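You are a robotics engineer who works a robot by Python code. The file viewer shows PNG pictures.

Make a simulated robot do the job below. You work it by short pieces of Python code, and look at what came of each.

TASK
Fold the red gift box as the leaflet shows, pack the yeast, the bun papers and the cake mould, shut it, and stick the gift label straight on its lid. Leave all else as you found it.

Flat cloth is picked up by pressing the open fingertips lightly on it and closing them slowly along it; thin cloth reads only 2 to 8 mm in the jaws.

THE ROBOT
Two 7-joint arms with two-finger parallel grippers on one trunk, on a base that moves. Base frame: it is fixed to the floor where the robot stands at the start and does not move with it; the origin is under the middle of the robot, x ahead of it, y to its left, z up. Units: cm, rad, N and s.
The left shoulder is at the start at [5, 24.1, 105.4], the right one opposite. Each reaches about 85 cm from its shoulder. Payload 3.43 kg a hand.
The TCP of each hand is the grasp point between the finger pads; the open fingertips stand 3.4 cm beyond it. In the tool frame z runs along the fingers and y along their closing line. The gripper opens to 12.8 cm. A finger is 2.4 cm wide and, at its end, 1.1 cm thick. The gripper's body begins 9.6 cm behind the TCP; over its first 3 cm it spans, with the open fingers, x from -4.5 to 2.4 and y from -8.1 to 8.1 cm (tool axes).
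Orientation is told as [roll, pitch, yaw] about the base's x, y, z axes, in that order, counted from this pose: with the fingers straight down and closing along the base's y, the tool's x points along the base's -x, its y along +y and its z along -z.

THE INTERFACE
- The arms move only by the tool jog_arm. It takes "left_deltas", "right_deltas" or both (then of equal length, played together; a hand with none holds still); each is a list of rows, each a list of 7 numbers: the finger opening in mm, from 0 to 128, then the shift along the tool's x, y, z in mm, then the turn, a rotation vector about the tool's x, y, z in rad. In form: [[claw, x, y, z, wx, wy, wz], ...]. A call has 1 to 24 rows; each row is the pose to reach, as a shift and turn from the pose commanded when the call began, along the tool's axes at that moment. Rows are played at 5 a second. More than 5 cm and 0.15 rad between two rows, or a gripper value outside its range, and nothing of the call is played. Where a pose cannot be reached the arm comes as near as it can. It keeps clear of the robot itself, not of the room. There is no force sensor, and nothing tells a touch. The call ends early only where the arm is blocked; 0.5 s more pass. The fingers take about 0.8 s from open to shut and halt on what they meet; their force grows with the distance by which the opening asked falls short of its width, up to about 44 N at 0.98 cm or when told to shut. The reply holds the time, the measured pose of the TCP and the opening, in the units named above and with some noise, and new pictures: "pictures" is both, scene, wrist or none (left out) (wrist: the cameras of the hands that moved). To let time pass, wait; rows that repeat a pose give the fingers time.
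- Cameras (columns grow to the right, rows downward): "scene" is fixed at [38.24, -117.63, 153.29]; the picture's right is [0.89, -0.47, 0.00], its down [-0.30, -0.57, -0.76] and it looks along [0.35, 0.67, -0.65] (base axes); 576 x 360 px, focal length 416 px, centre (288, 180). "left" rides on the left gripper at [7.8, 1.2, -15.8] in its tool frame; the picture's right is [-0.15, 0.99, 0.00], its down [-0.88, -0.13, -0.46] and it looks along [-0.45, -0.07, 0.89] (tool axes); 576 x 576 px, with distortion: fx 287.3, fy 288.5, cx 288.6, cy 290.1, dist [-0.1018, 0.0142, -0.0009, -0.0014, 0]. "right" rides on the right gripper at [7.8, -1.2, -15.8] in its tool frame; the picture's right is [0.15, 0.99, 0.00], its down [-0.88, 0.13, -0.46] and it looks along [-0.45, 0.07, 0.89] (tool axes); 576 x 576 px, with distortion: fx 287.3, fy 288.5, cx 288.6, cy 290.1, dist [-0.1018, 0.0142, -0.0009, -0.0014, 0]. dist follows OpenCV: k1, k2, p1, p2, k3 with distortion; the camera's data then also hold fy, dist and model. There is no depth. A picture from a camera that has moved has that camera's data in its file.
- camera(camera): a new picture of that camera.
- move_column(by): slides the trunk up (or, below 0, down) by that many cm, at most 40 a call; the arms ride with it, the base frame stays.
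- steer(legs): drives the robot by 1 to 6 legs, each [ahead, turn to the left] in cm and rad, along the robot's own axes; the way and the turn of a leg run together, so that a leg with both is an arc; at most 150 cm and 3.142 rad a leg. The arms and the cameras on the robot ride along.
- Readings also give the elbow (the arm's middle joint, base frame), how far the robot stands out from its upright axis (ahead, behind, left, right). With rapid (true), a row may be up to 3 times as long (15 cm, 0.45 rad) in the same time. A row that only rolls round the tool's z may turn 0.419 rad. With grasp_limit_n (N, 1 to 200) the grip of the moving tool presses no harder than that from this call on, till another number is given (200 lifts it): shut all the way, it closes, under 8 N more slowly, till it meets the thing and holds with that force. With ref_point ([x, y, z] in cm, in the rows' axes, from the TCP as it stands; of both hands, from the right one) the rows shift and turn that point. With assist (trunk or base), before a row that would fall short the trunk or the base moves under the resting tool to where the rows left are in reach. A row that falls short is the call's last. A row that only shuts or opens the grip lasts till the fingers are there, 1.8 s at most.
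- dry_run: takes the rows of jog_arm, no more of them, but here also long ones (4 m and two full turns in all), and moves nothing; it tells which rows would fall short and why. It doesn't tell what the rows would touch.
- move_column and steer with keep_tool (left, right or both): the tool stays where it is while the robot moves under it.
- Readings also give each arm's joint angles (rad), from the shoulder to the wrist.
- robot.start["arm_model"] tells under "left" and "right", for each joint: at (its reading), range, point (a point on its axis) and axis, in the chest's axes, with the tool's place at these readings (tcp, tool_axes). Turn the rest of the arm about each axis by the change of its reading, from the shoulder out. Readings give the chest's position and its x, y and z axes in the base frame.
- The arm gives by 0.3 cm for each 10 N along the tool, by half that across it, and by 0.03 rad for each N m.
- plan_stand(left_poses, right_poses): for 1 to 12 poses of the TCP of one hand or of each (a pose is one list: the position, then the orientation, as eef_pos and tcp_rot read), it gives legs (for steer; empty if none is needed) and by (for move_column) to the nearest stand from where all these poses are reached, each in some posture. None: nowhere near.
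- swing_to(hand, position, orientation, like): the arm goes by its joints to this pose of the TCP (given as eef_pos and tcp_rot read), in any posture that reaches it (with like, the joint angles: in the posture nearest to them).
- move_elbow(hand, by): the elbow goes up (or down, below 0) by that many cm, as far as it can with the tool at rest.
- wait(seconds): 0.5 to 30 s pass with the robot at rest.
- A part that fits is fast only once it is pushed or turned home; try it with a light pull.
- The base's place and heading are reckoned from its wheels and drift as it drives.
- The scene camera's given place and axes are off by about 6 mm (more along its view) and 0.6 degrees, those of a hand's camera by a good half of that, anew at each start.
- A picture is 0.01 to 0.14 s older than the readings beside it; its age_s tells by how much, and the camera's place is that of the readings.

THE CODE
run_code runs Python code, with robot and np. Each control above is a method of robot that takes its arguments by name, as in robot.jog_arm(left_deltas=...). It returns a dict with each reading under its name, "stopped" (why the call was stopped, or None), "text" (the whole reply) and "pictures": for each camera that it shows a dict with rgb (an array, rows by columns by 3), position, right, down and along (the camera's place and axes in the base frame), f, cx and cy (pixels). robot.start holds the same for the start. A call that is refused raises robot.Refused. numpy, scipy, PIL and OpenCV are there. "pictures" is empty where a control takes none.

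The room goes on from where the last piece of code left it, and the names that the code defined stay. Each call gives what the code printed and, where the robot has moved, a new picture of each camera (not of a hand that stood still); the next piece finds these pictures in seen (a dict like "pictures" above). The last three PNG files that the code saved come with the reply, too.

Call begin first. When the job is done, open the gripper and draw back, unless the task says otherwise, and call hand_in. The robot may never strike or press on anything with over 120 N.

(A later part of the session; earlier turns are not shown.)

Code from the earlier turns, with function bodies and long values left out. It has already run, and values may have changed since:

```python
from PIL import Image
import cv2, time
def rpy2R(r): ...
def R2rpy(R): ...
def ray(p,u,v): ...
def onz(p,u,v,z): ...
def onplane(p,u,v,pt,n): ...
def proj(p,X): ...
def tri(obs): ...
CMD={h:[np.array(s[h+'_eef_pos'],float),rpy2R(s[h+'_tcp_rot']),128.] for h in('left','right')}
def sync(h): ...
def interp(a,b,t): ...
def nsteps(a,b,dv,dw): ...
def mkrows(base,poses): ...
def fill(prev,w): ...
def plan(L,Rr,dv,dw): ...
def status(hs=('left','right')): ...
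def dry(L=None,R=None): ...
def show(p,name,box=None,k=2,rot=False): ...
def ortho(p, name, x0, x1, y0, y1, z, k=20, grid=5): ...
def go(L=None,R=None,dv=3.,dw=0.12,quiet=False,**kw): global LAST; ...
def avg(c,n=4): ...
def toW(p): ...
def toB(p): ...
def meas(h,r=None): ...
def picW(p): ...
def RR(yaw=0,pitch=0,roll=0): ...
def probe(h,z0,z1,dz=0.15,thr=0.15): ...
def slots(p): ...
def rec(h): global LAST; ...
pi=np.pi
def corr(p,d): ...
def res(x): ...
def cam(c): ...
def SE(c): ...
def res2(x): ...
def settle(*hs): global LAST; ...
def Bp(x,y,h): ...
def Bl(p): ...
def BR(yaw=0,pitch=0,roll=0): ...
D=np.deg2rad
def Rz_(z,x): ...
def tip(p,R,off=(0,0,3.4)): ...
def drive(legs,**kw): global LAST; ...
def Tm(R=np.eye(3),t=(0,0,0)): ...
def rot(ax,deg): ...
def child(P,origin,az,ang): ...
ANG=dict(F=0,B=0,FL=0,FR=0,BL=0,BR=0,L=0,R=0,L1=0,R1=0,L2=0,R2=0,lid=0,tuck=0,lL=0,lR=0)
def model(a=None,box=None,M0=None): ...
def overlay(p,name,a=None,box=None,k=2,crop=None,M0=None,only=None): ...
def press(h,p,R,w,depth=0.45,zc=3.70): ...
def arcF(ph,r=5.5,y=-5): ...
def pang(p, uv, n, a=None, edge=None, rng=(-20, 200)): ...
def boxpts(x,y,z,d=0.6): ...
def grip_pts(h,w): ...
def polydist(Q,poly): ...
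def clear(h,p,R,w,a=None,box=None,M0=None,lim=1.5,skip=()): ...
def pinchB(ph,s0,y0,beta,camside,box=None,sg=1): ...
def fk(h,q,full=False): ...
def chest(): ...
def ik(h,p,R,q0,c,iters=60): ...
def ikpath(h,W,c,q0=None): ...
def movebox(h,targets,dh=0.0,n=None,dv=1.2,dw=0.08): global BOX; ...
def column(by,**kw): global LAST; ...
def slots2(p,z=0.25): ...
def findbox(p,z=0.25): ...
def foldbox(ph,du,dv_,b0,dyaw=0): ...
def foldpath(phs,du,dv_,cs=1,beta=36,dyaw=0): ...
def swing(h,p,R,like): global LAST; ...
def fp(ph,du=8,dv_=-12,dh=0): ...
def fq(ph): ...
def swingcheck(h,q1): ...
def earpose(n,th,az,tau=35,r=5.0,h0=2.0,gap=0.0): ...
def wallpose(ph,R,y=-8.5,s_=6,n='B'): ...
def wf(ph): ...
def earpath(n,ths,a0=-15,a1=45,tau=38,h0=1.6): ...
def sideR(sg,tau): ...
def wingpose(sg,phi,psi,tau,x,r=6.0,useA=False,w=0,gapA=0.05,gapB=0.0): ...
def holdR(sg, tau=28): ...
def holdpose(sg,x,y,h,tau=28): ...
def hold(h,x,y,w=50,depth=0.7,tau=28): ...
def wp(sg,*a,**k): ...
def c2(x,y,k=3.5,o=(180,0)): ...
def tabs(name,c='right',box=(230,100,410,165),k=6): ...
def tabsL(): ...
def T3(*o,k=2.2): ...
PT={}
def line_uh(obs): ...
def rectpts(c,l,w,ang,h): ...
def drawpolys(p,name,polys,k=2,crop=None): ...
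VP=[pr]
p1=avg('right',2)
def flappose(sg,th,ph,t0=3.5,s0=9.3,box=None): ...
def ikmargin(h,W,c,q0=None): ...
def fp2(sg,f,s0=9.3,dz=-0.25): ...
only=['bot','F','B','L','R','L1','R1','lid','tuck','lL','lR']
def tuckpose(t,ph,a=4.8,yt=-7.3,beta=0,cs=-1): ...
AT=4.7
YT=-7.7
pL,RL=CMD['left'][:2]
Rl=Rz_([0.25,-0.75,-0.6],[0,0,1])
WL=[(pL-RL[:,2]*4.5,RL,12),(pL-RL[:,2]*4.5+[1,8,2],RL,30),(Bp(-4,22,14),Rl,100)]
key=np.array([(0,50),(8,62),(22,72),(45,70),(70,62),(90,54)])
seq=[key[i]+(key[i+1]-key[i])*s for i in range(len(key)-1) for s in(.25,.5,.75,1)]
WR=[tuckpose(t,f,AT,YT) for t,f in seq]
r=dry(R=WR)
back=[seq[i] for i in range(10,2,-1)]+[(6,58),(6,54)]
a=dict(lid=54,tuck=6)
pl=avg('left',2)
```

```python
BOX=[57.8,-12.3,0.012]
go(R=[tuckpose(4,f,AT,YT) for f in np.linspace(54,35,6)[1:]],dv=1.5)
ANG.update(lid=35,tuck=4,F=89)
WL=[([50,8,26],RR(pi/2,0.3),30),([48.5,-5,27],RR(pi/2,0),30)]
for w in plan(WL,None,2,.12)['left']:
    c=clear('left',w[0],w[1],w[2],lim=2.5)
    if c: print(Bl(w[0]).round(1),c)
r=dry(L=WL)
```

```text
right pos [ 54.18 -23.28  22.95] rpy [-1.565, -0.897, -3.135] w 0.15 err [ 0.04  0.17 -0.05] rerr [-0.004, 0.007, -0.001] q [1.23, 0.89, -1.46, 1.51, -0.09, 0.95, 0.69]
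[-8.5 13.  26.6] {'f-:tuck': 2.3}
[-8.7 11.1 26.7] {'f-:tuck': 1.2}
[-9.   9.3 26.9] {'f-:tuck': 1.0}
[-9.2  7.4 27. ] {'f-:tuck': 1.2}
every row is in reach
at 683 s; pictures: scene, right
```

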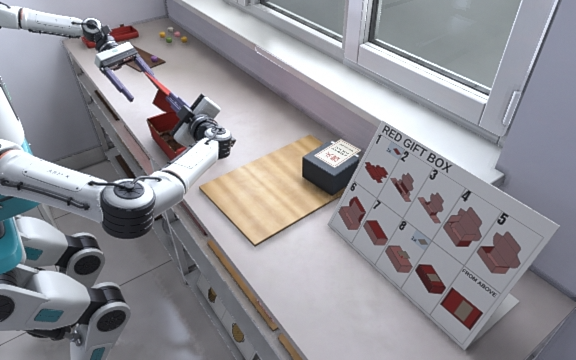

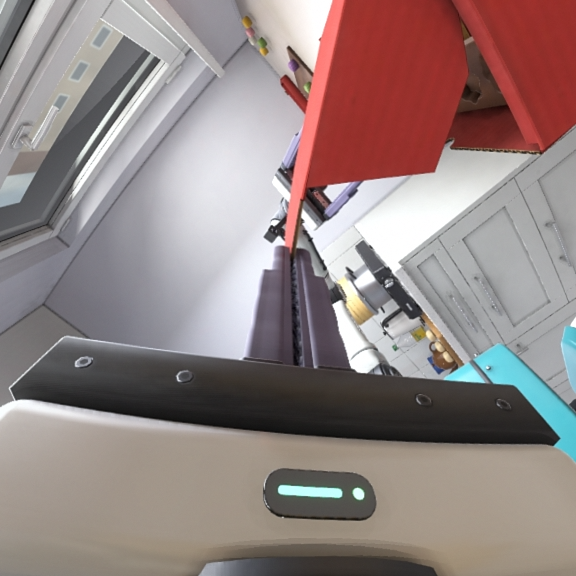

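```python
WL=[([47.5,8,25],RR(pi/2,0.3),30),([46.3,-4,24],RR(pi/2,0),30)]
for w in plan(WL,None,2,.12)['left']:
    c=clear('left',w[0],w[1],w[2],lim=2.5)
    if c: print(Bl(w[0]).round(1),c)
r=dry(L=WL)
go(L=WL);settle('left')
pl=avg('left',4)
def bright(p,g=0.55):
    q=dict(p);q['rgb']=(255*(p['rgb']/255.)**g).astype(np.uint8);return q
overlay(bright(pl),'a.png',k=4,crop=(130,20,380,280),only=['bot','F'])
```

```text
every row is in reach
left pos [46.16 -4.09 23.98] rpy [0.0, -0.005, 1.576] w 4.01 err [-0.14 -0.09 -0.02] rerr [0.005, 0.0, 0.005] q [2.19, 0.51, -1.95, 1.78, -1.06, 1.44, -0.45]
at 686 s; pictures: scene, left, a.png
```

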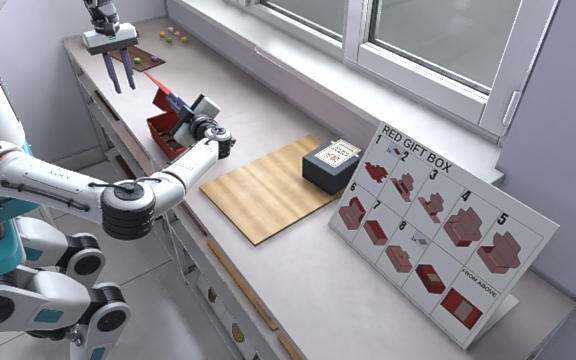

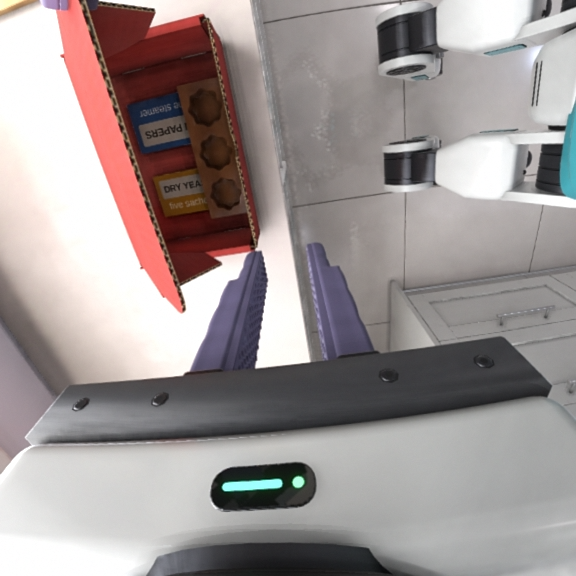

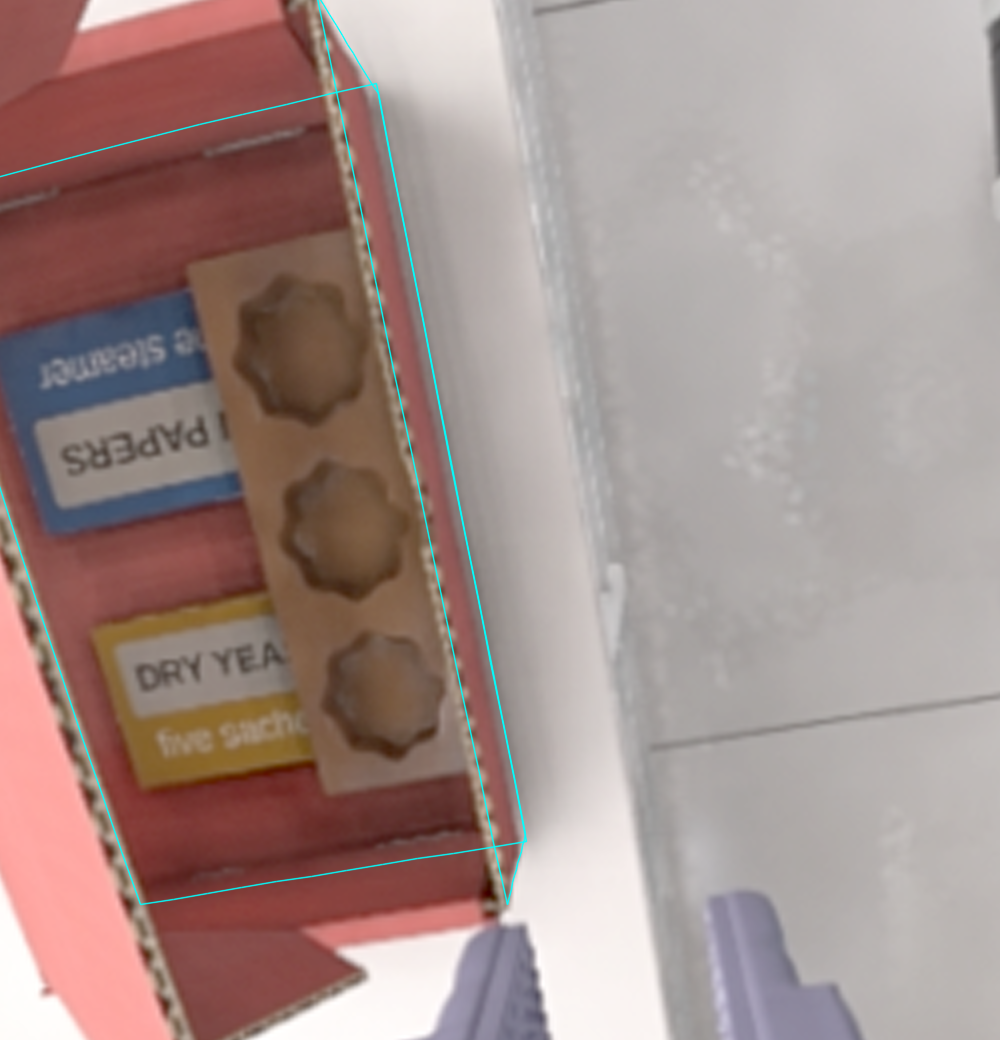

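```python
def L4(p,x,y,h,k=4,o=(130,20)): return Bl(onz(p,(x+.5)/k-.5+o[0],(y+.5)/k-.5+o[1],h)).round(2)
print('mould',L4(pl,187,266,4.75),L4(pl,325,793,4.5))
print('cav',L4(pl,302,346,4.7),L4(pl,345,529,4.6),L4(pl,384,694,4.5))
print('papers',L4(pl,47,533,2.44),'yeast',L4(pl,93,624,2.2),L4(pl,143,788,2.2))
im=ortho(bright(pl),None,48,67,-25,0,4.6,k=40,grid=0)
for x in np.arange(-8,9,2):
    r_=int((67-Bp(x,0,0)[0])*40);cv2.line(im,(0,r_),(25,r_),(255,255,0),1);cv2.putText(im,'%d'%x,(28,r_+4),0,.5,(255,255,0),1)
for y in np.arange(-10,11,2):
    c_=int((0-Bp(-4,y,0)[1])*40);cv2.line(im,(c_,735),(c_,760),(0,0,255),1);cv2.putText(im,'%d'%y,(c_-8,730),0,.5,(0,0,255),1)
Image.fromarray(im).save('a.png')
```

```text
mould [-2.04 -6.79  4.75] [-1.98  7.61  4.5 ]
cav [-4.56 -4.35  4.7 ] [-4.55  0.36  4.6 ] [-4.53  5.02  4.5 ]
papers [ 5.07 -1.27  2.44] yeast [4.65 1.56 2.2 ] [4.75 6.85 2.2 ]
at 686 s; pictures: a.png
```

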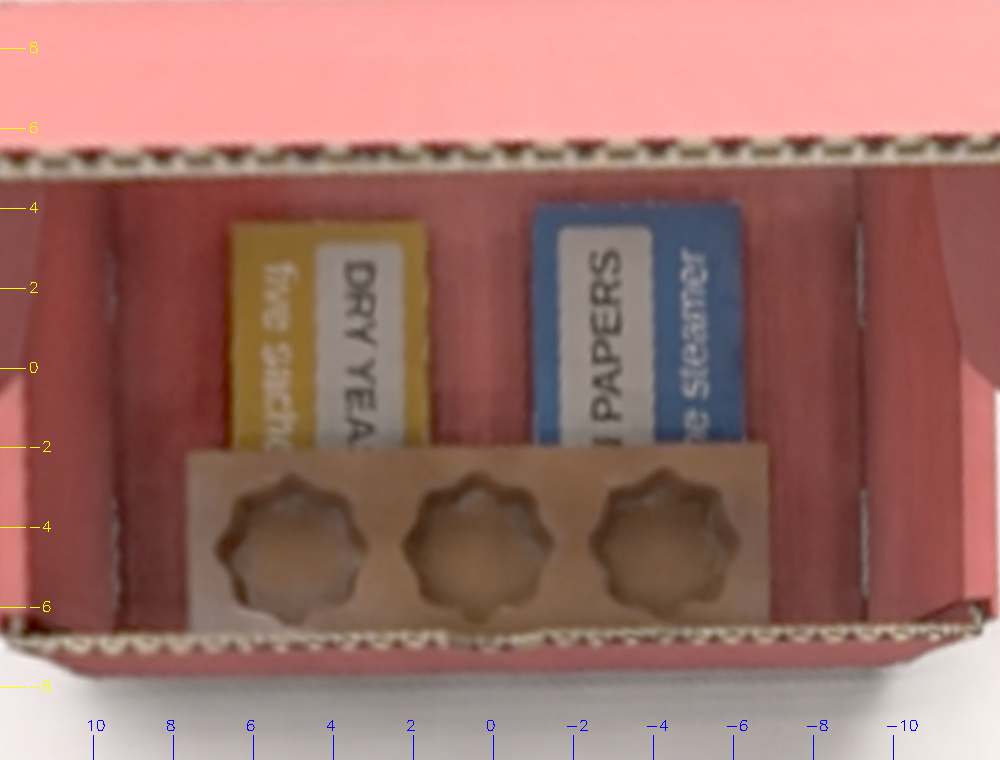

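```python
def dragpose(x,h,psi=40,y=0.35,yaw=0):
    R=BR(0,-D(psi)) if yaw==0 else BR(pi,D(psi))
    off=(1.2 if yaw==0 else -1.2,0,3.4)
    return tip(Bp(x,y,h),R,off),R
for psi in(35,40,45):
    for x,h in((-9,12),(-4,9),(-2.8,4.6),(0.4,4.5)):
        p,R=dragpose(x,h,psi);print(psi,x,h,Bl(p).round(1),R[:,2].round(2),clear('left',p,R,36,lim=2.5))
W_=[dragpose(-9,12),dragpose(-4,9),dragpose(-2.8,4.6),dragpose(0.4,4.5)]
Wi=[interp(CMD['left'],[W_[0][0],W_[0][1],0],s) for s in(.25,.5,.75)]
ikpath('left',Wi+W_,chest())
r=dry(L=W_)
```

```text
35 -9 12 [-10.    0.4  15.5] [ 0.57  0.01 -0.82] {}
35 -4 9 [-5.   0.3 12.5] [ 0.57  0.01 -0.82] {'body:tuck': 2.1}
35 -2.8 4.6 [-3.8  0.3  8.1] [ 0.57  0.01 -0.82] {'f+:F': 1.9, 'f-:F': 1.9}
35 0.4 4.5 [-0.6  0.4  8. ] [ 0.57  0.01 -0.82] {'body:lid': 1.6, 'body:tuck': 1.1, 'wrist:tuck': 1.2}
40 -9 12 [-10.3   0.3  15.4] [ 0.64  0.01 -0.77] {}
40 -4 9 [-5.3  0.3 12.4] [ 0.64  0.01 -0.77] {}
40 -2.8 4.6 [-4.1  0.3  8. ] [ 0.64  0.01 -0.77] {'f+:F': 1.4, 'f-:F': 1.4}
40 0.4 4.5 [-0.9  0.3  7.9] [ 0.64  0.01 -0.77] {}
45 -9 12 [-10.6   0.4  15.3] [ 0.71  0.01 -0.71] {}
45 -4 9 [-5.6  0.3 12.3] [ 0.71  0.01 -0.71] {}
45 -2.8 4.6 [-4.4  0.4  7.9] [ 0.71  0.01 -0.71] {'f+:F': 0.9, 'f-:F': 0.9}
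45 0.4 4.5 [-1.2  0.4  7.8] [ 0.71  0.01 -0.71] {}
   err 0.0 [ 2.06  0.48 -1.8   1.9  -1.35  1.52 -0.58] elbow [34. 20. 48.] wrist [43. -9. 45.]
   err 0.0 [ 2.04  0.39 -1.83  2.01 -1.56  1.48 -0.75] elbow [35. 18. 48.] wrist [ 39. -12.  42.]
   err 0.0 [ 2.    0.33 -1.88  2.12 -1.81  1.44 -0.91] elbow [36. 16. 47.] wrist [ 35. -13.  38.]
   err 0.0 [ 1.93  0.3  -1.94  2.22 -2.11  1.42 -1.11] elbow [37. 15. 45.] wrist [ 32. -12.  33.]
   err 0.0 [ 1.79  0.33 -1.94  2.05 -2.23  1.37 -1.25] elbow [38. 16. 41.] wrist [ 37. -12.  30.]
   err 0.0 [ 1.67  0.32 -1.97  1.98 -2.35  1.34 -1.26] elbow [39. 16. 37.] wrist [ 39. -12.  26.]
   err 0.0 [ 1.64  0.33 -1.94  1.87 -2.35  1.29 -1.35] elbow [39. 16. 36.] wrist [ 42. -12.  26.]
every row is in reach
at 686 s; pictures: scene
```

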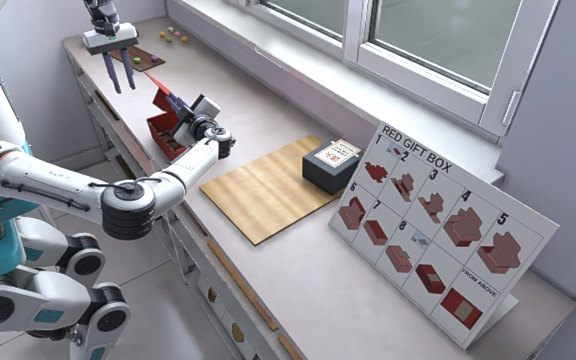

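```python
WL=[([43,-4,22],RR(pi/2,0),36),dragpose(-10,13,38),dragpose(-4.2,9.3,38),dragpose(-2.9,6.0,38)]
bad=False
for w in plan(WL,None,1.5,.1)['left']:
    c=clear('left',w[0],w[1],w[2],lim=1.5)
    if c: print(Bl(w[0]).round(1),c);bad|=min(c.values())<0.9
r=dry(L=WL)
if not bad and 'every row' in r['text']:
    go(L=WL[:2]);settle('left');go(L=WL[2:],dv=1.5);settle('left')
    pl=avg('left',3);overlay(bright(pl),'a.png',k=3,crop=(130,100,450,380),only=['F'])
    pr=avg('right',3);show(bright(pr),'b.png',(400,0,576,176),5)
```

```text
every row is in reach
left pos [ 46.7  -11.85  16.23] rpy [0.001, -0.659, 0.005] w 3.62 err [ 0.05  0.23 -0.19] rerr [0.001, 0.004, -0.006] q [2.18, 0.2, -2.09, 2.21, -1.96, 1.18, -1.05]
left pos [ 53.76 -11.67   9.5 ] rpy [0.001, -0.659, 0.011] w 3.62 err [0.02 0.32 0.08] rerr [0.001, 0.004, -0.0] q [1.99, 0.16, -2.24, 1.96, -2.13, 1.05, -1.11]
at 693 s; pictures: scene, left, a.png, b.png
```

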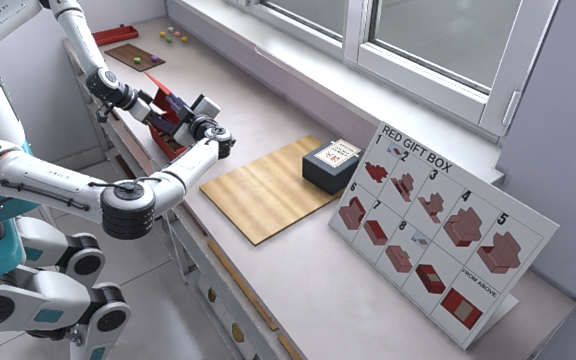

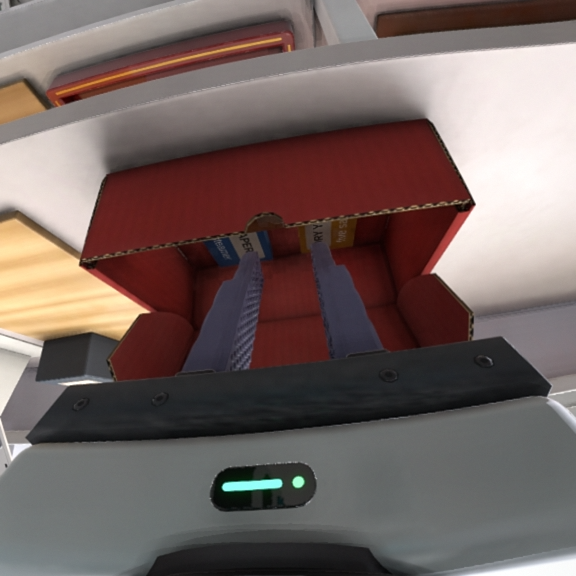

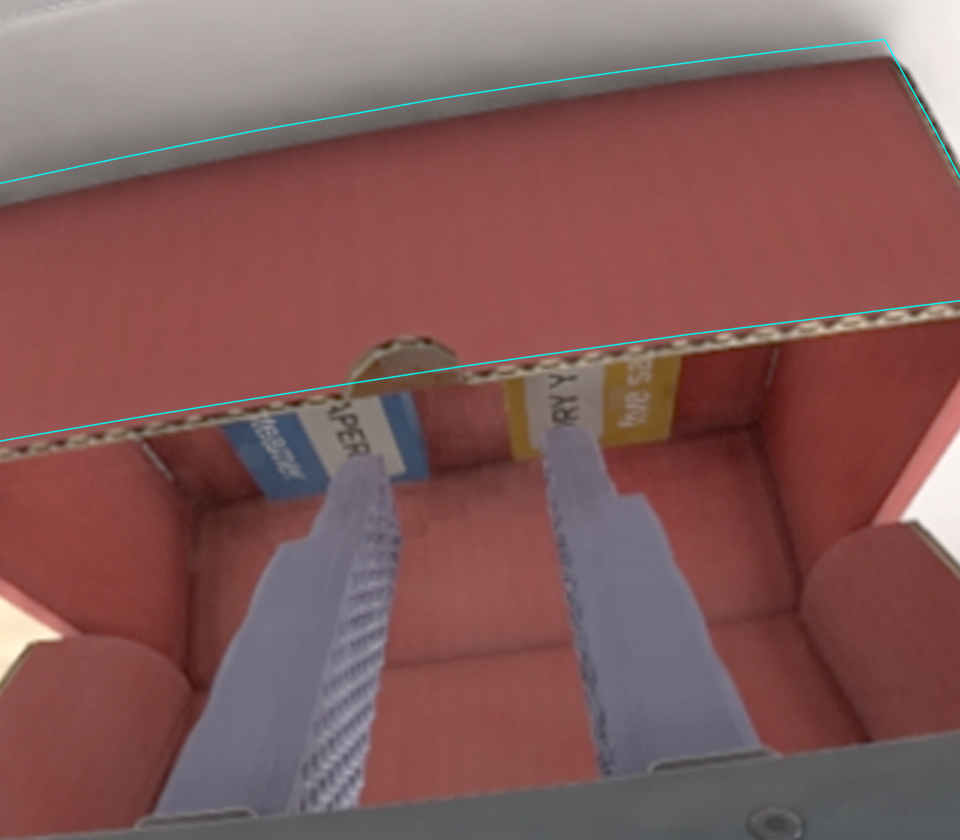

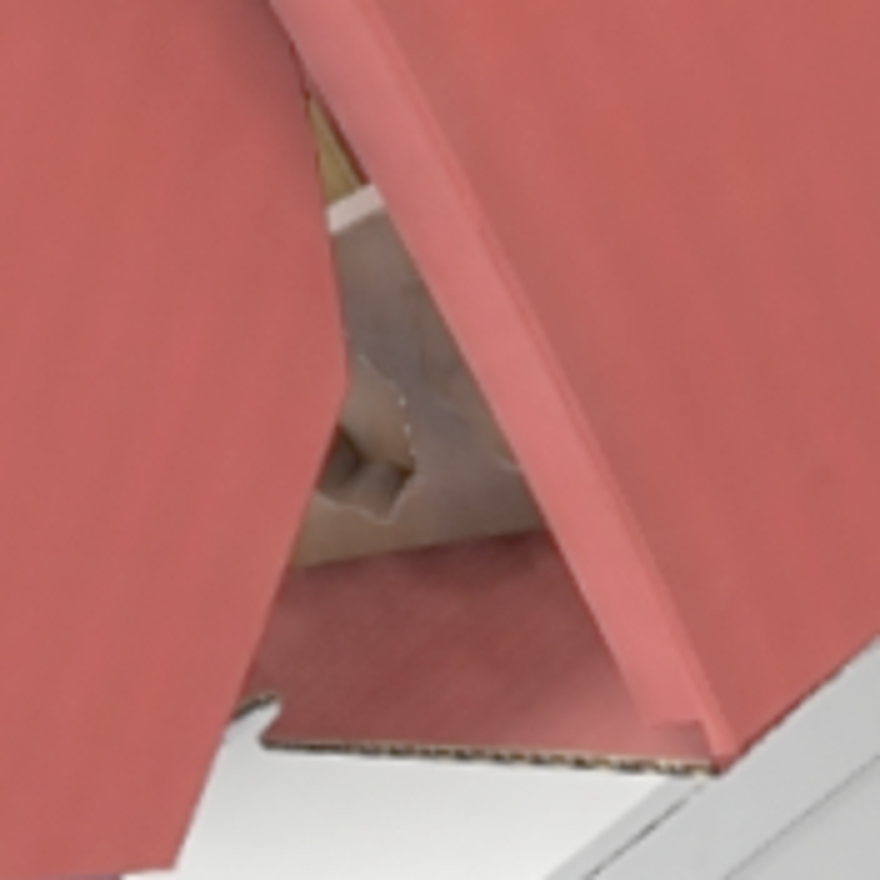

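```python
go(L=[dragpose(-2.7,5.6,38)],dv=0.5,quiet=True);settle('left')
print(CMD['left'][0],Bl(CMD['left'][0]))
probe('left',CMD['left'][0][2]-0.1,7.3,dz=0.12,thr=0.14)
status(['left'])
pl=avg('left',3);overlay(bright(pl),'a.png',k=3,crop=(130,100,450,380),only=['F'])
pr=avg('right',3);show(bright(pr),'b.png',(400,0,576,176),5)
```

```text
[ 54.03 -12.1    8.95] [-3.76  0.24  8.95]
8.85 8.70 -0.15 | 8.73 8.79 0.06 | left pos [ 53.96 -12.21   8.79] rpy [-0.002, -0.658, 0.01] w 3.62 err [-0.07 -0.11  0.06] rerr [0.0, 0.0, 0.0] q [1.97, 0.14, -2.24, 1.94, -2.14, 1.05, -1.11]
at 695 s; pictures: scene, left, a.png, b.png
```

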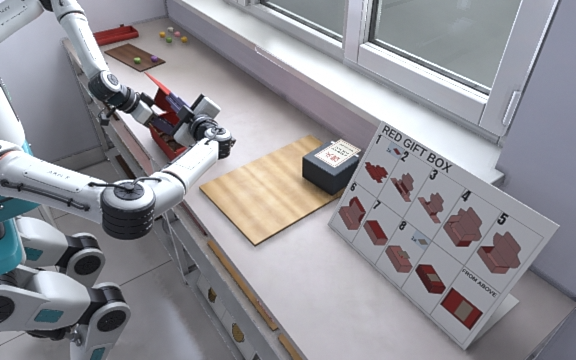

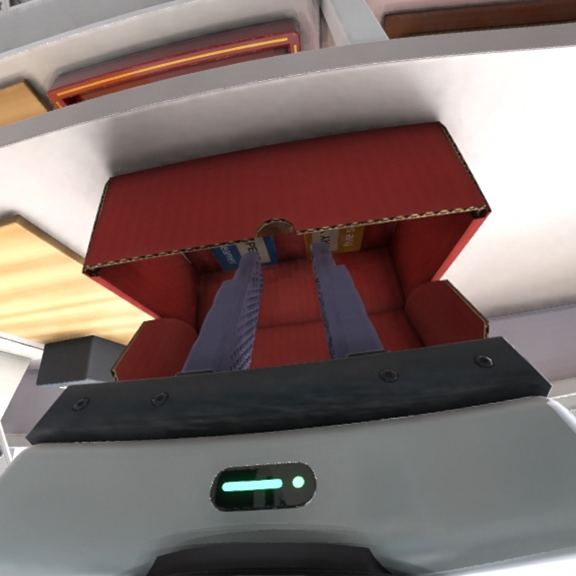

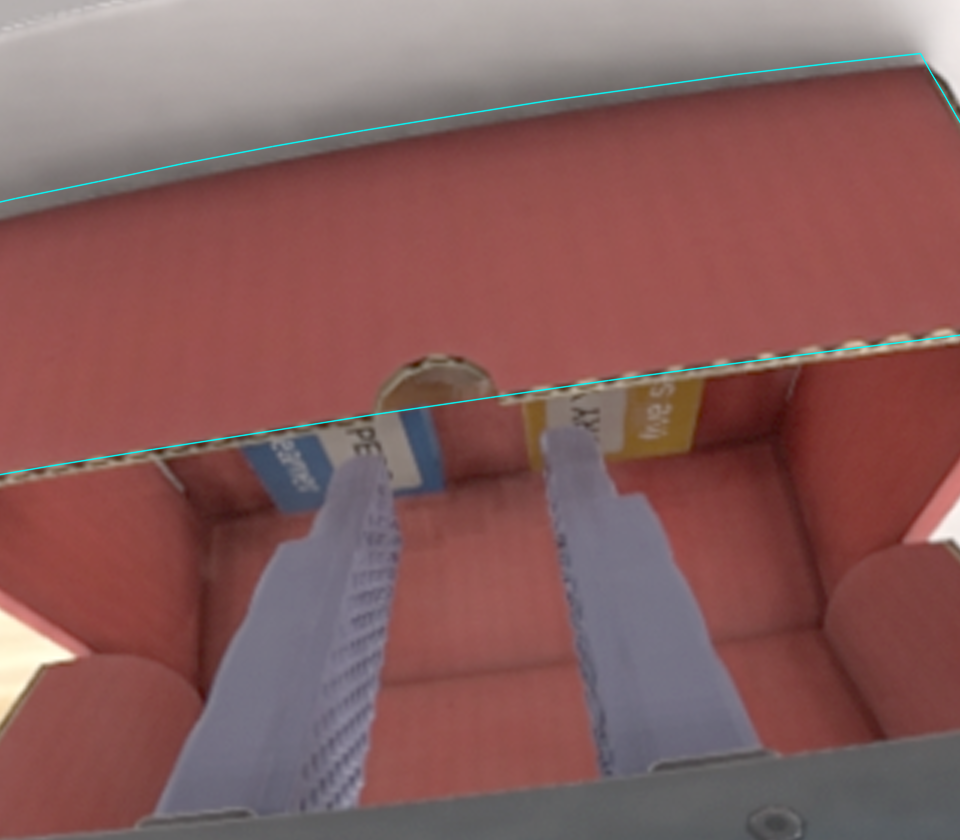

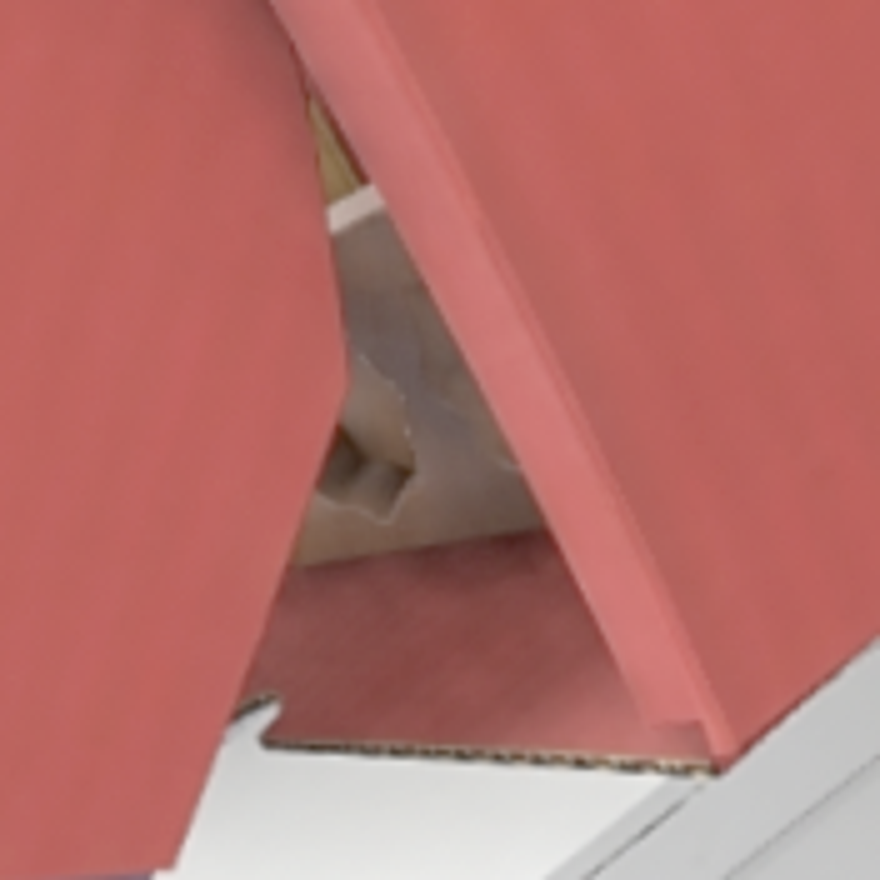

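```python
p=CMD['left'][0].copy()
for z in (8.5,8.3,8.1,7.9,7.7,7.55):
    p[2]=z;go(L=[(p.copy(),)],quiet=True);m=meas('left');print(z,(m[0]-p).round(2))
pl=avg('left',3);overlay(bright(pl),'a.png',k=3,crop=(130,100,450,380),only=['F'])
pr=avg('right',3);show(bright(pr),'b.png',(400,0,576,176),5)
```

```text
8.5 [-0.03 -0.16  0.09]
8.3 [ 0.07 -0.06  0.06]
8.1 [ 0.03 -0.21  0.07]
7.9 [-0.13 -0.22  0.01]
7.7 [-0.18 -0.22  0.14]
7.55 [-0.06 -0.22  0.09]
at 698 s; pictures: scene, left, a.png, b.png
```

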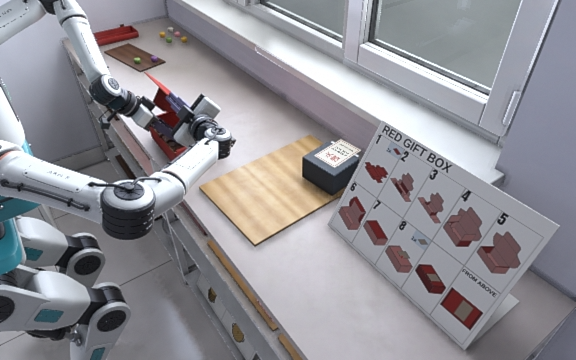

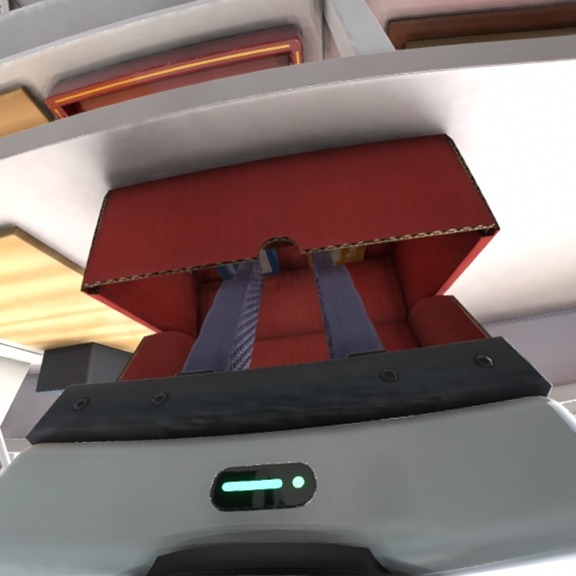

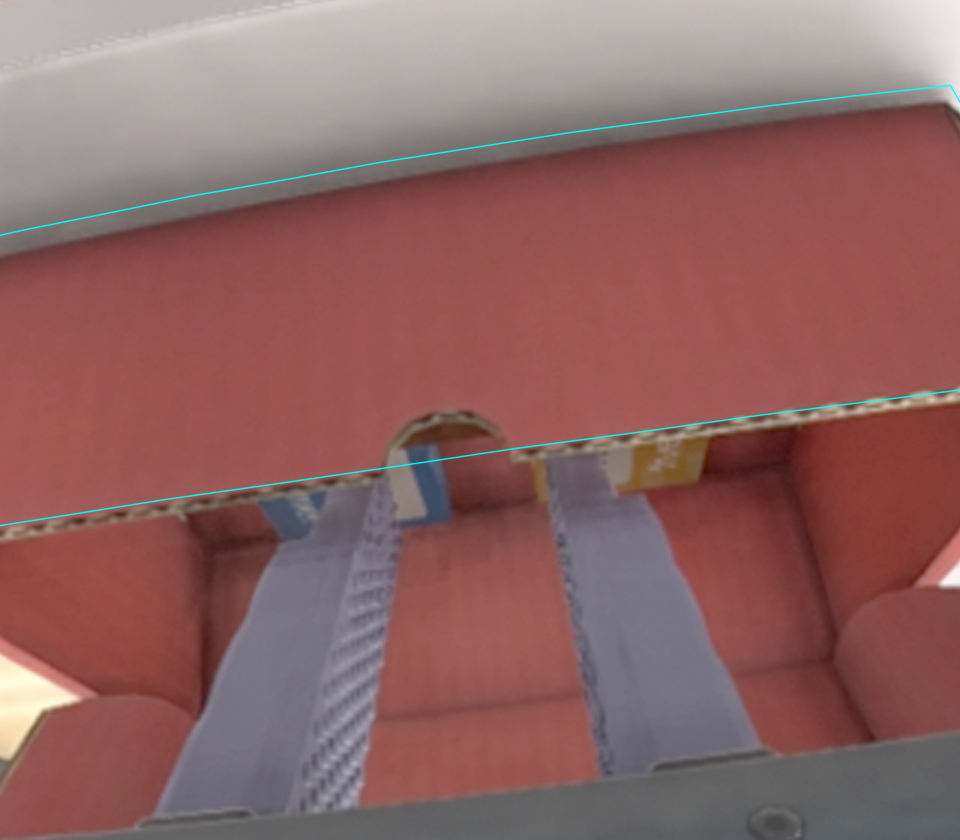

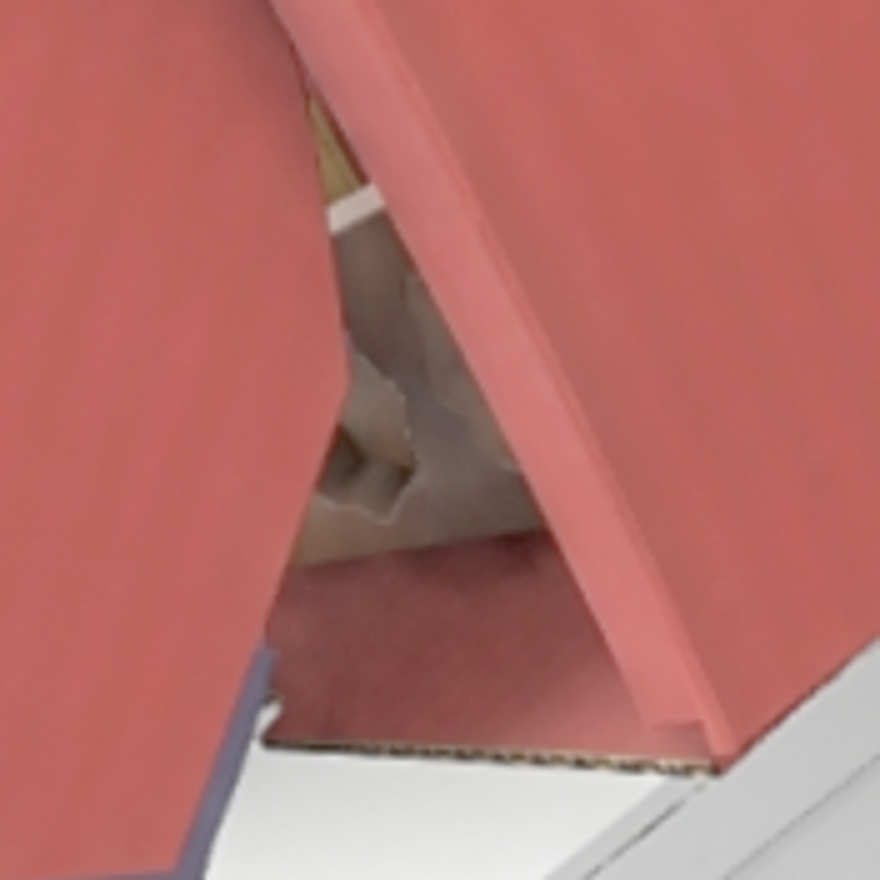

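```python
for z in (7.35,7.2,7.05,6.9):
    p[2]=z;go(L=[(p.copy(),)],quiet=True);m=meas('left');e=m[0]-p;print(z,e.round(2))
    if e[2]>0.3: break
pr=avg('right',3);show(bright(pr),'b.png',(400,0,576,176),5)
```

```text
7.35 [ 0.01 -0.19  0.04]
7.2 [-0.07 -0.21  0.17]
7.05 [-0.03 -0.3   0.18]
6.9 [ 0.03 -0.21  0.14]
at 700 s; pictures: scene, left, b.png
```

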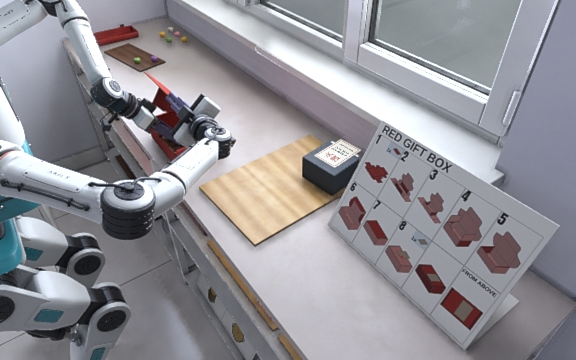

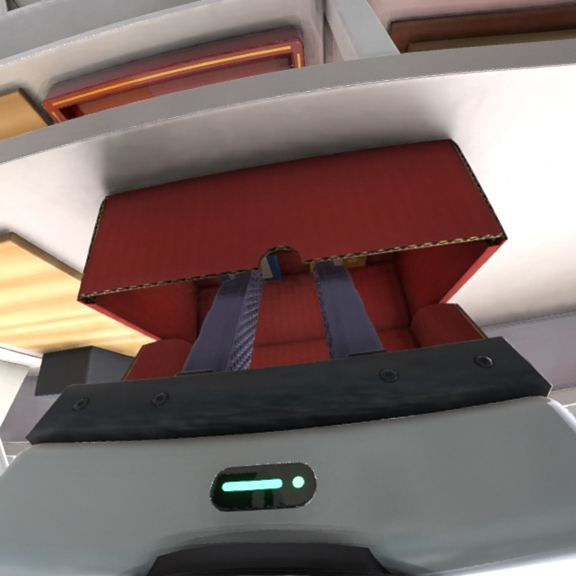

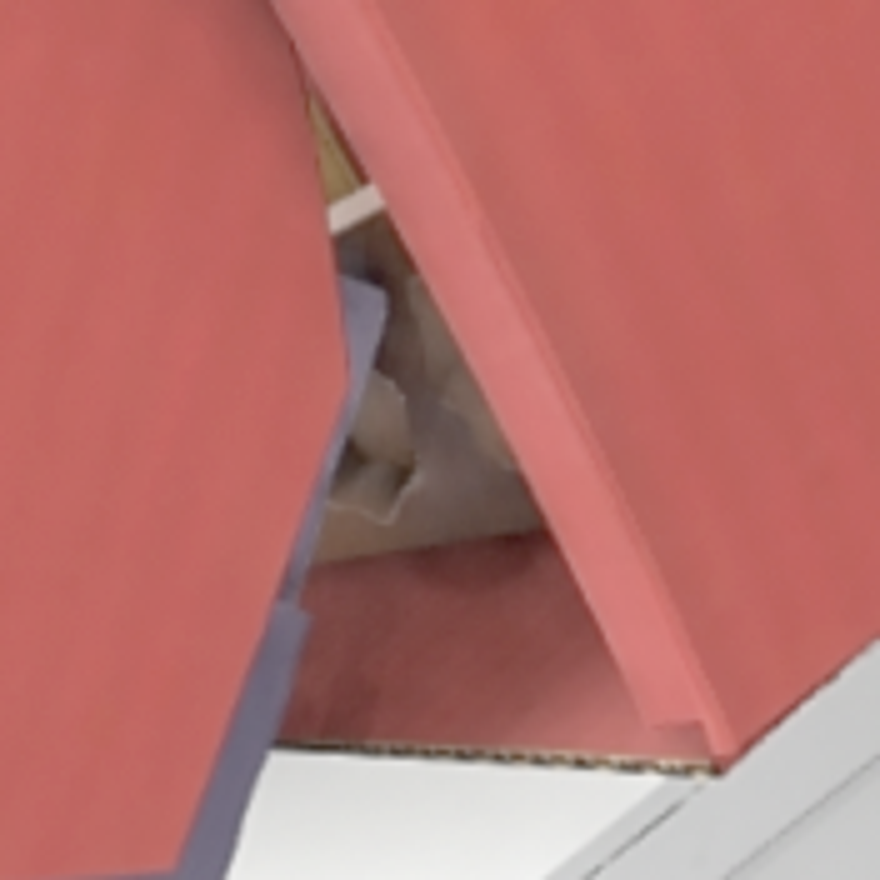

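```python
m=meas('left');print(Bl(m[0]),status(['left']))
def fingerpolys(m,w):
    out=[]
    for sg in(1,-1):
        y=sg*(w/20+ (1.1 if sg<0 else 0))
        out.append(np.array([m[0]+m[1]@np.array(q) for q in((1.2,y,3.4),(-1.2,y,3.4),(-1.2,y,0.4),(1.2,y,0.4))]))
    return out
ang=np.linspace(0,2*pi,17)[:-1]
cav=[np.array([Bp(-4.55+1.8*np.cos(t),y+1.8*np.sin(t),4.6) for t in ang]) for y in(-4.35,0.36,5.02)]
mo=np.array([Bp(-2.0,-6.9,4.7),Bp(-2.0,7.7,4.5),Bp(-7.05,7.7,4.5),Bp(-7.05,-6.9,4.7)])
drawpolys(bright(pr),'a.png',fingerpolys(m,36)+cav+[mo,model()[1]['F']],k=6,crop=(410,10,570,170))
print([Bl(x).round(2) for x in fingerpolys(m,36)[1]])
```

```text
left pos [ 54.07 -12.31   7.04] rpy [-0.002, -0.658, 0.01] w 3.62 err [ 0.03 -0.21  0.14] rerr [0.0, 0.0, 0.0] q [1.92, 0.13, -2.26, 1.92, -2.18, 1.05, -1.08]
[-3.73  0.04  7.04] None
[array([-2.61, -2.87,  3.62]), array([-0.71, -2.87,  5.09]), array([-2.55, -2.87,  7.46]), array([-4.45, -2.86,  5.99])]
at 700 s; pictures: a.png
```

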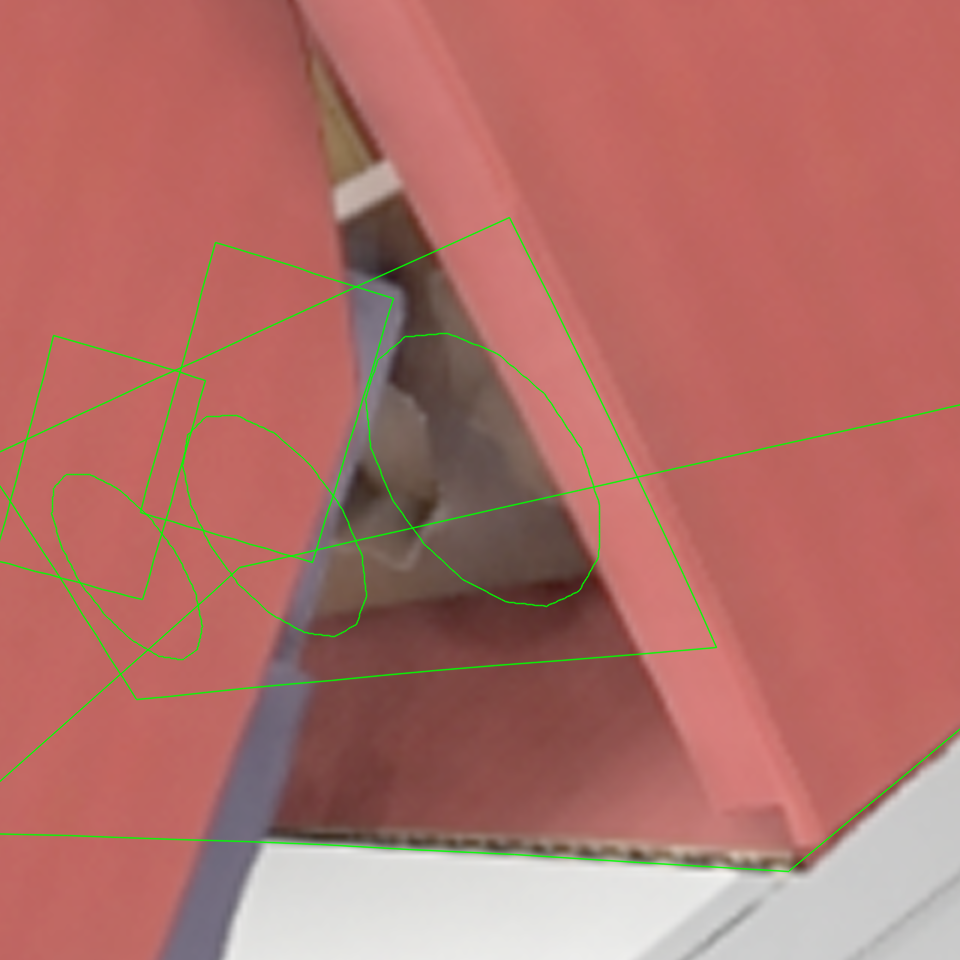

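```python
Cl=np.array([46.16,-4.09,23.98])+RR(1.576,-0.005)@np.array([7.8,1.2,-15.8]);print(Cl)
def two(Pl,uv):
    o1=Cl;d1=(Pl-Cl)/np.linalg.norm(Pl-Cl);o2,d2=ray(pr,uv[0]/6+410,uv[1]/6+10)
    A_=np.stack([d1,-d2],1);s=np.linalg.lstsq(A_,o2-o1,rcond=None)[0]
    return Bl(o1+s[0]*d1).round(2),Bl(o2+s[1]*d2).round(2)
for y in(-4.35,0.36,5.02): print('cav front',y,two(Bp(-6.4,y,4.6),(400,568)))
for uv in((340,220),(402,190),(335,185),(390,160)):
    best=min(((np.linalg.norm(np.subtract(*two(Bp(-2.0,y,4.6),uv))),y) for y in np.arange(-7,7.7,0.1)))
    print('back edge',uv,two(Bp(-2.0,best[1],4.6),uv))
for uv in((320,615),(600,575)):
    o,d=ray(pr,uv[0]/6+410,uv[1]/6+10);s=(BOX[0]-7.05-o[0])/d[0];print('front edge at wall',Bl(o+s*d).round(2))
```

```text
[ 45.   -11.98  39.74]
cav front -4.35 (array([-6.53, -4.25,  5.34]), array([-5.04, -3.69,  5.53]))
cav front 0.36 (array([-6.17,  0.36,  3.35]), array([-6.25,  0.32,  3.34]))
cav front 5.02 (array([-5.81,  5.44,  1.37]), array([-7.57,  4.68,  0.95]))
back edge (340, 220) (array([-1.62, -2.29,  3.36]), array([-1.61, -2.29,  3.36]))
back edge (402, 190) (array([-1.63, -3.64,  3.4 ]), array([-1.63, -3.63,  3.4 ]))
back edge (335, 185) (array([-1.39, -1.3 ,  2.6 ]), array([-1.38, -1.3 ,  2.6 ]))
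back edge (390, 160) (array([-1.43, -2.66,  2.73]), array([-1.42, -2.66,  2.73]))
front edge at wall [-7.01  3.71  2.93]
front edge at wall [-7.09 -2.89  2.92]
at 700 s; pictures: none, as the robot has not moved
```

```python
def onp(p,uv,h,k=1.6): return Bl(onz(p,(uv[0]+.5)/k-.5,(uv[1]+.5)/k-.5,h))
C=[(470,234),(557,246),(510,472),(437,464)]
for h in(3.0,3.4,4.0,4.6):
    Q=[onp(p1,c,h) for c in C];print(h,[round(float(np.linalg.norm(Q[i]-Q[(i+1)%4])),2) for i in range(4)])
show(bright(p1),'a.png',(240,120,400,320),5)
print({k:np.round(v,2) for k,v in PT.items()} if isinstance(PT,dict) else PT)
show(bright(VP[0],0.8),'b.png',(100,100,360,330),4)
```

```text
3.0 [5.19, 15.18, 5.31, 15.13]
3.4 [5.12, 14.97, 5.23, 14.92]
4.0 [5.01, 14.66, 5.13, 14.62]
4.6 [4.91, 14.35, 5.02, 14.31]
{'y1': array([ 69.69, -34.01,   2.82]), 'y2': array([ 76.57, -38.78,   2.57]), 'y3': array([ 73.64, -42.82,   2.45]), 'y4': array([ 66.77, -38.1 ,   2.64]), 'p1': array([ 69.36, -47.51,   2.83]), 'p2': array([ 74.76, -48.1 ,   2.87]), 'p3': array([ 73.85, -57.8 ,   2.84]), 'p4': array([ 68.41, -57.31,   2.81]), 'm1': array([ 59.78, -44.8 ,   3.21]), 'm2': array([ 64.71, -44.49,   2.96]), 'm3': array([ 65.72, -59.01,   3.1 ]), 'm4': array([ 60.59, -59.62,   2.79]), 'l_nearL': array([ 82.08, -48.49,   8.75]), 'l_nearR': array([ 83.26, -55.96,   8.95]), 'l_farL': array([ 93.38, -46.75,   8.58]), 'l_farR': array([ 94.49, -54.27,   8.84]), 'd_nearL': array([ 79.07, -46.82,   8.38]), 'd_farL': array([ 89.76, -45.16,   8.33]), 'd_nearR': array([ 81.08, -58.78,   7.62]), 'bar': array([ 90.81, -45.98,   8.41]), 'board_farL': array([ 94.93, -29.75,  -0.1 ]), 'board_nearR': array([ 54.53, -61.1 ,   1.25])}
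at 700 s; pictures: a.png, b.png
```

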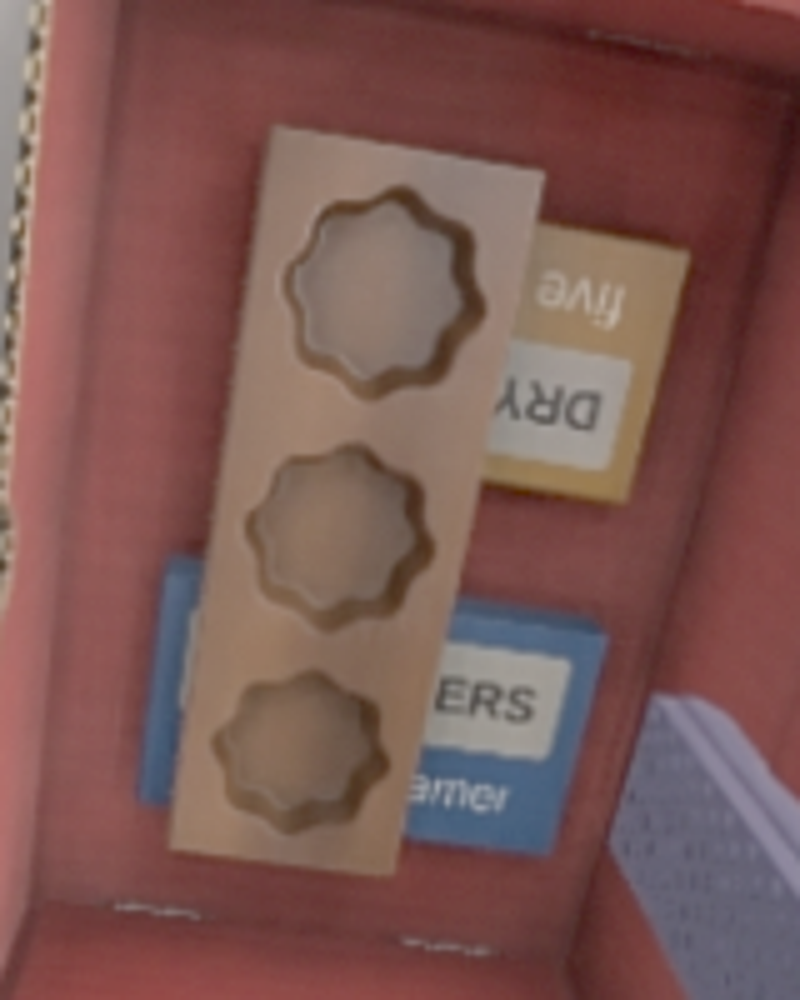

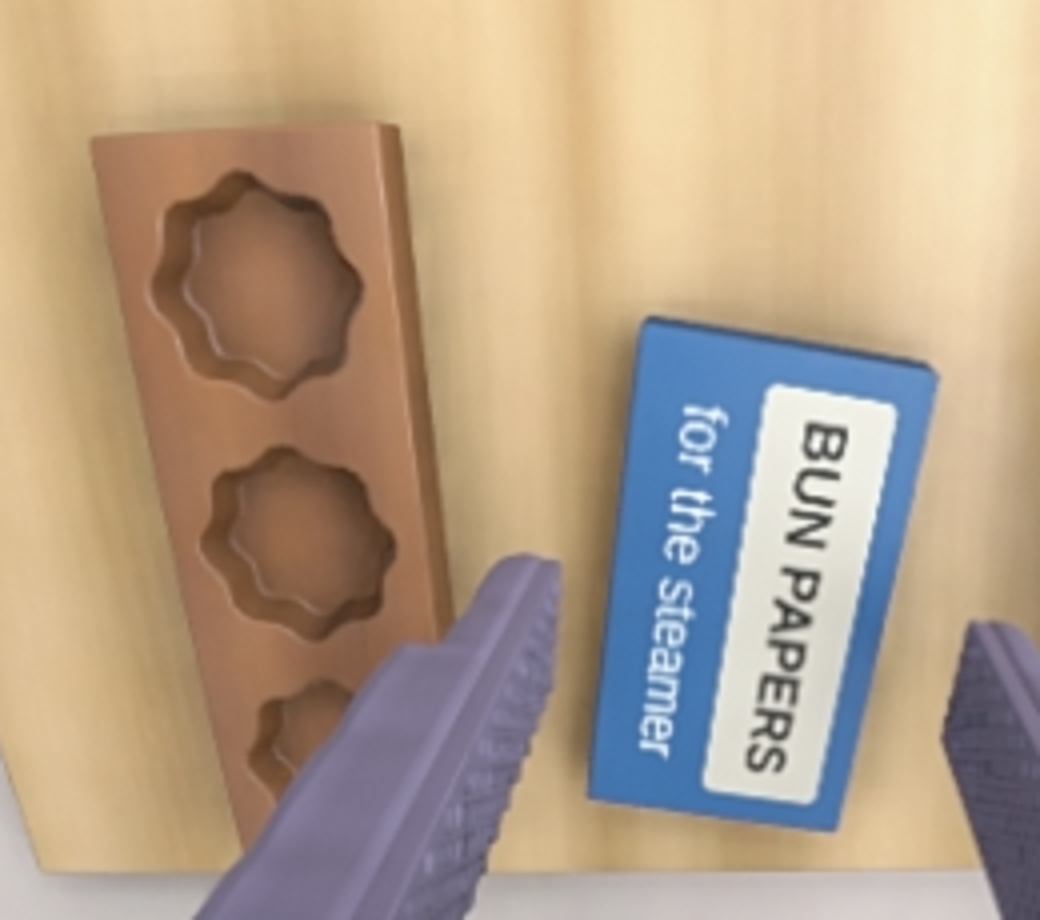

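```python
p[0]+=0.2
for z in (6.9,6.75,6.6,6.45,6.3):
    p[2]=z;go(L=[(p.copy(),)],quiet=True);m=meas('left');e=m[0]-p;print(z,e.round(2))
    if e[2]>0.33: break
pr=avg('right',3);show(bright(pr),'b.png',(400,0,576,176),5)
```

```text
6.9 [-0.11 -0.22  0.04]
6.75 [-0.09 -0.26  0.31]
6.6 [ 0.07 -0.31  0.39]
at 701 s; pictures: scene, b.png
```

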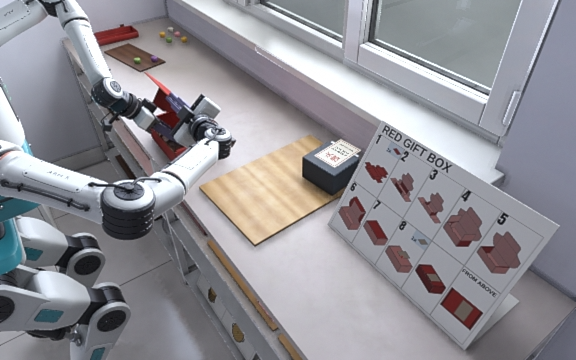

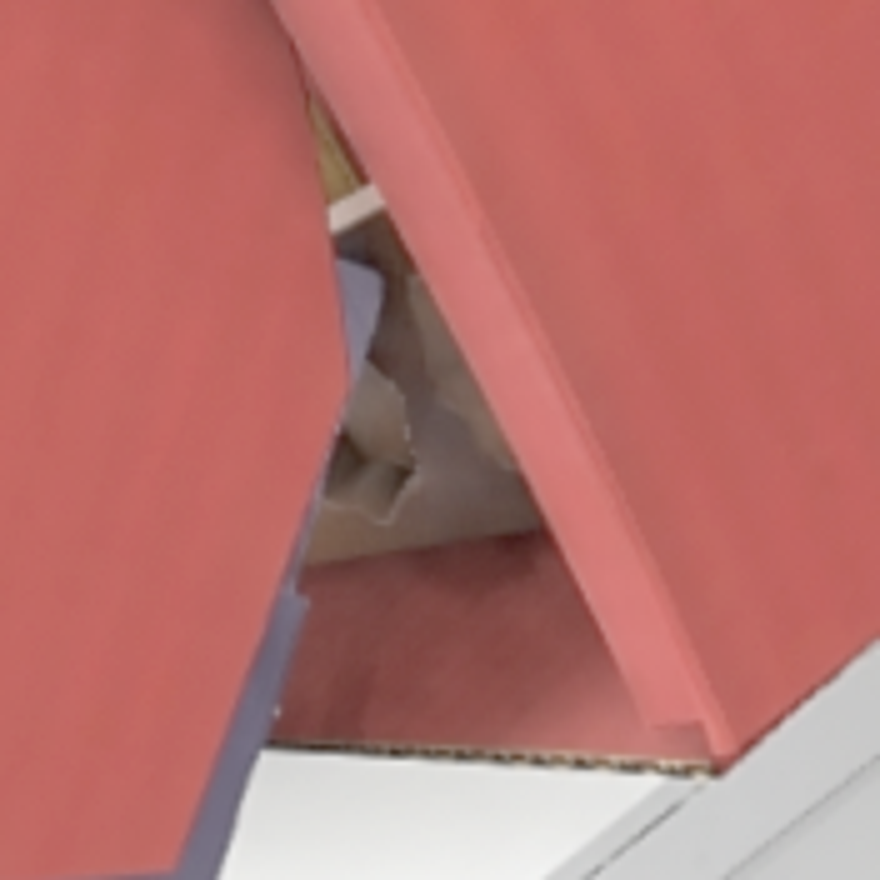

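```python
p[2]=6.7;p[0]+=1.2
go(L=[(p.copy(),)],dv=0.3)
pr=avg('right',3);show(bright(pr),'b.png',(400,0,576,176),5)
pl=avg('left',2);show(bright(pl),'a.png',(130,100,450,380),3)
```

```text
left pos [ 55.46 -12.39   6.86] rpy [-0.004, -0.658, 0.012] w 3.6 err [ 0.02 -0.29  0.16] rerr [-0.002, -0.0, 0.001] q [1.92, 0.13, -2.26, 1.87, -2.17, 1.02, -1.12]
at 702 s; pictures: scene, left, b.png, a.png
```

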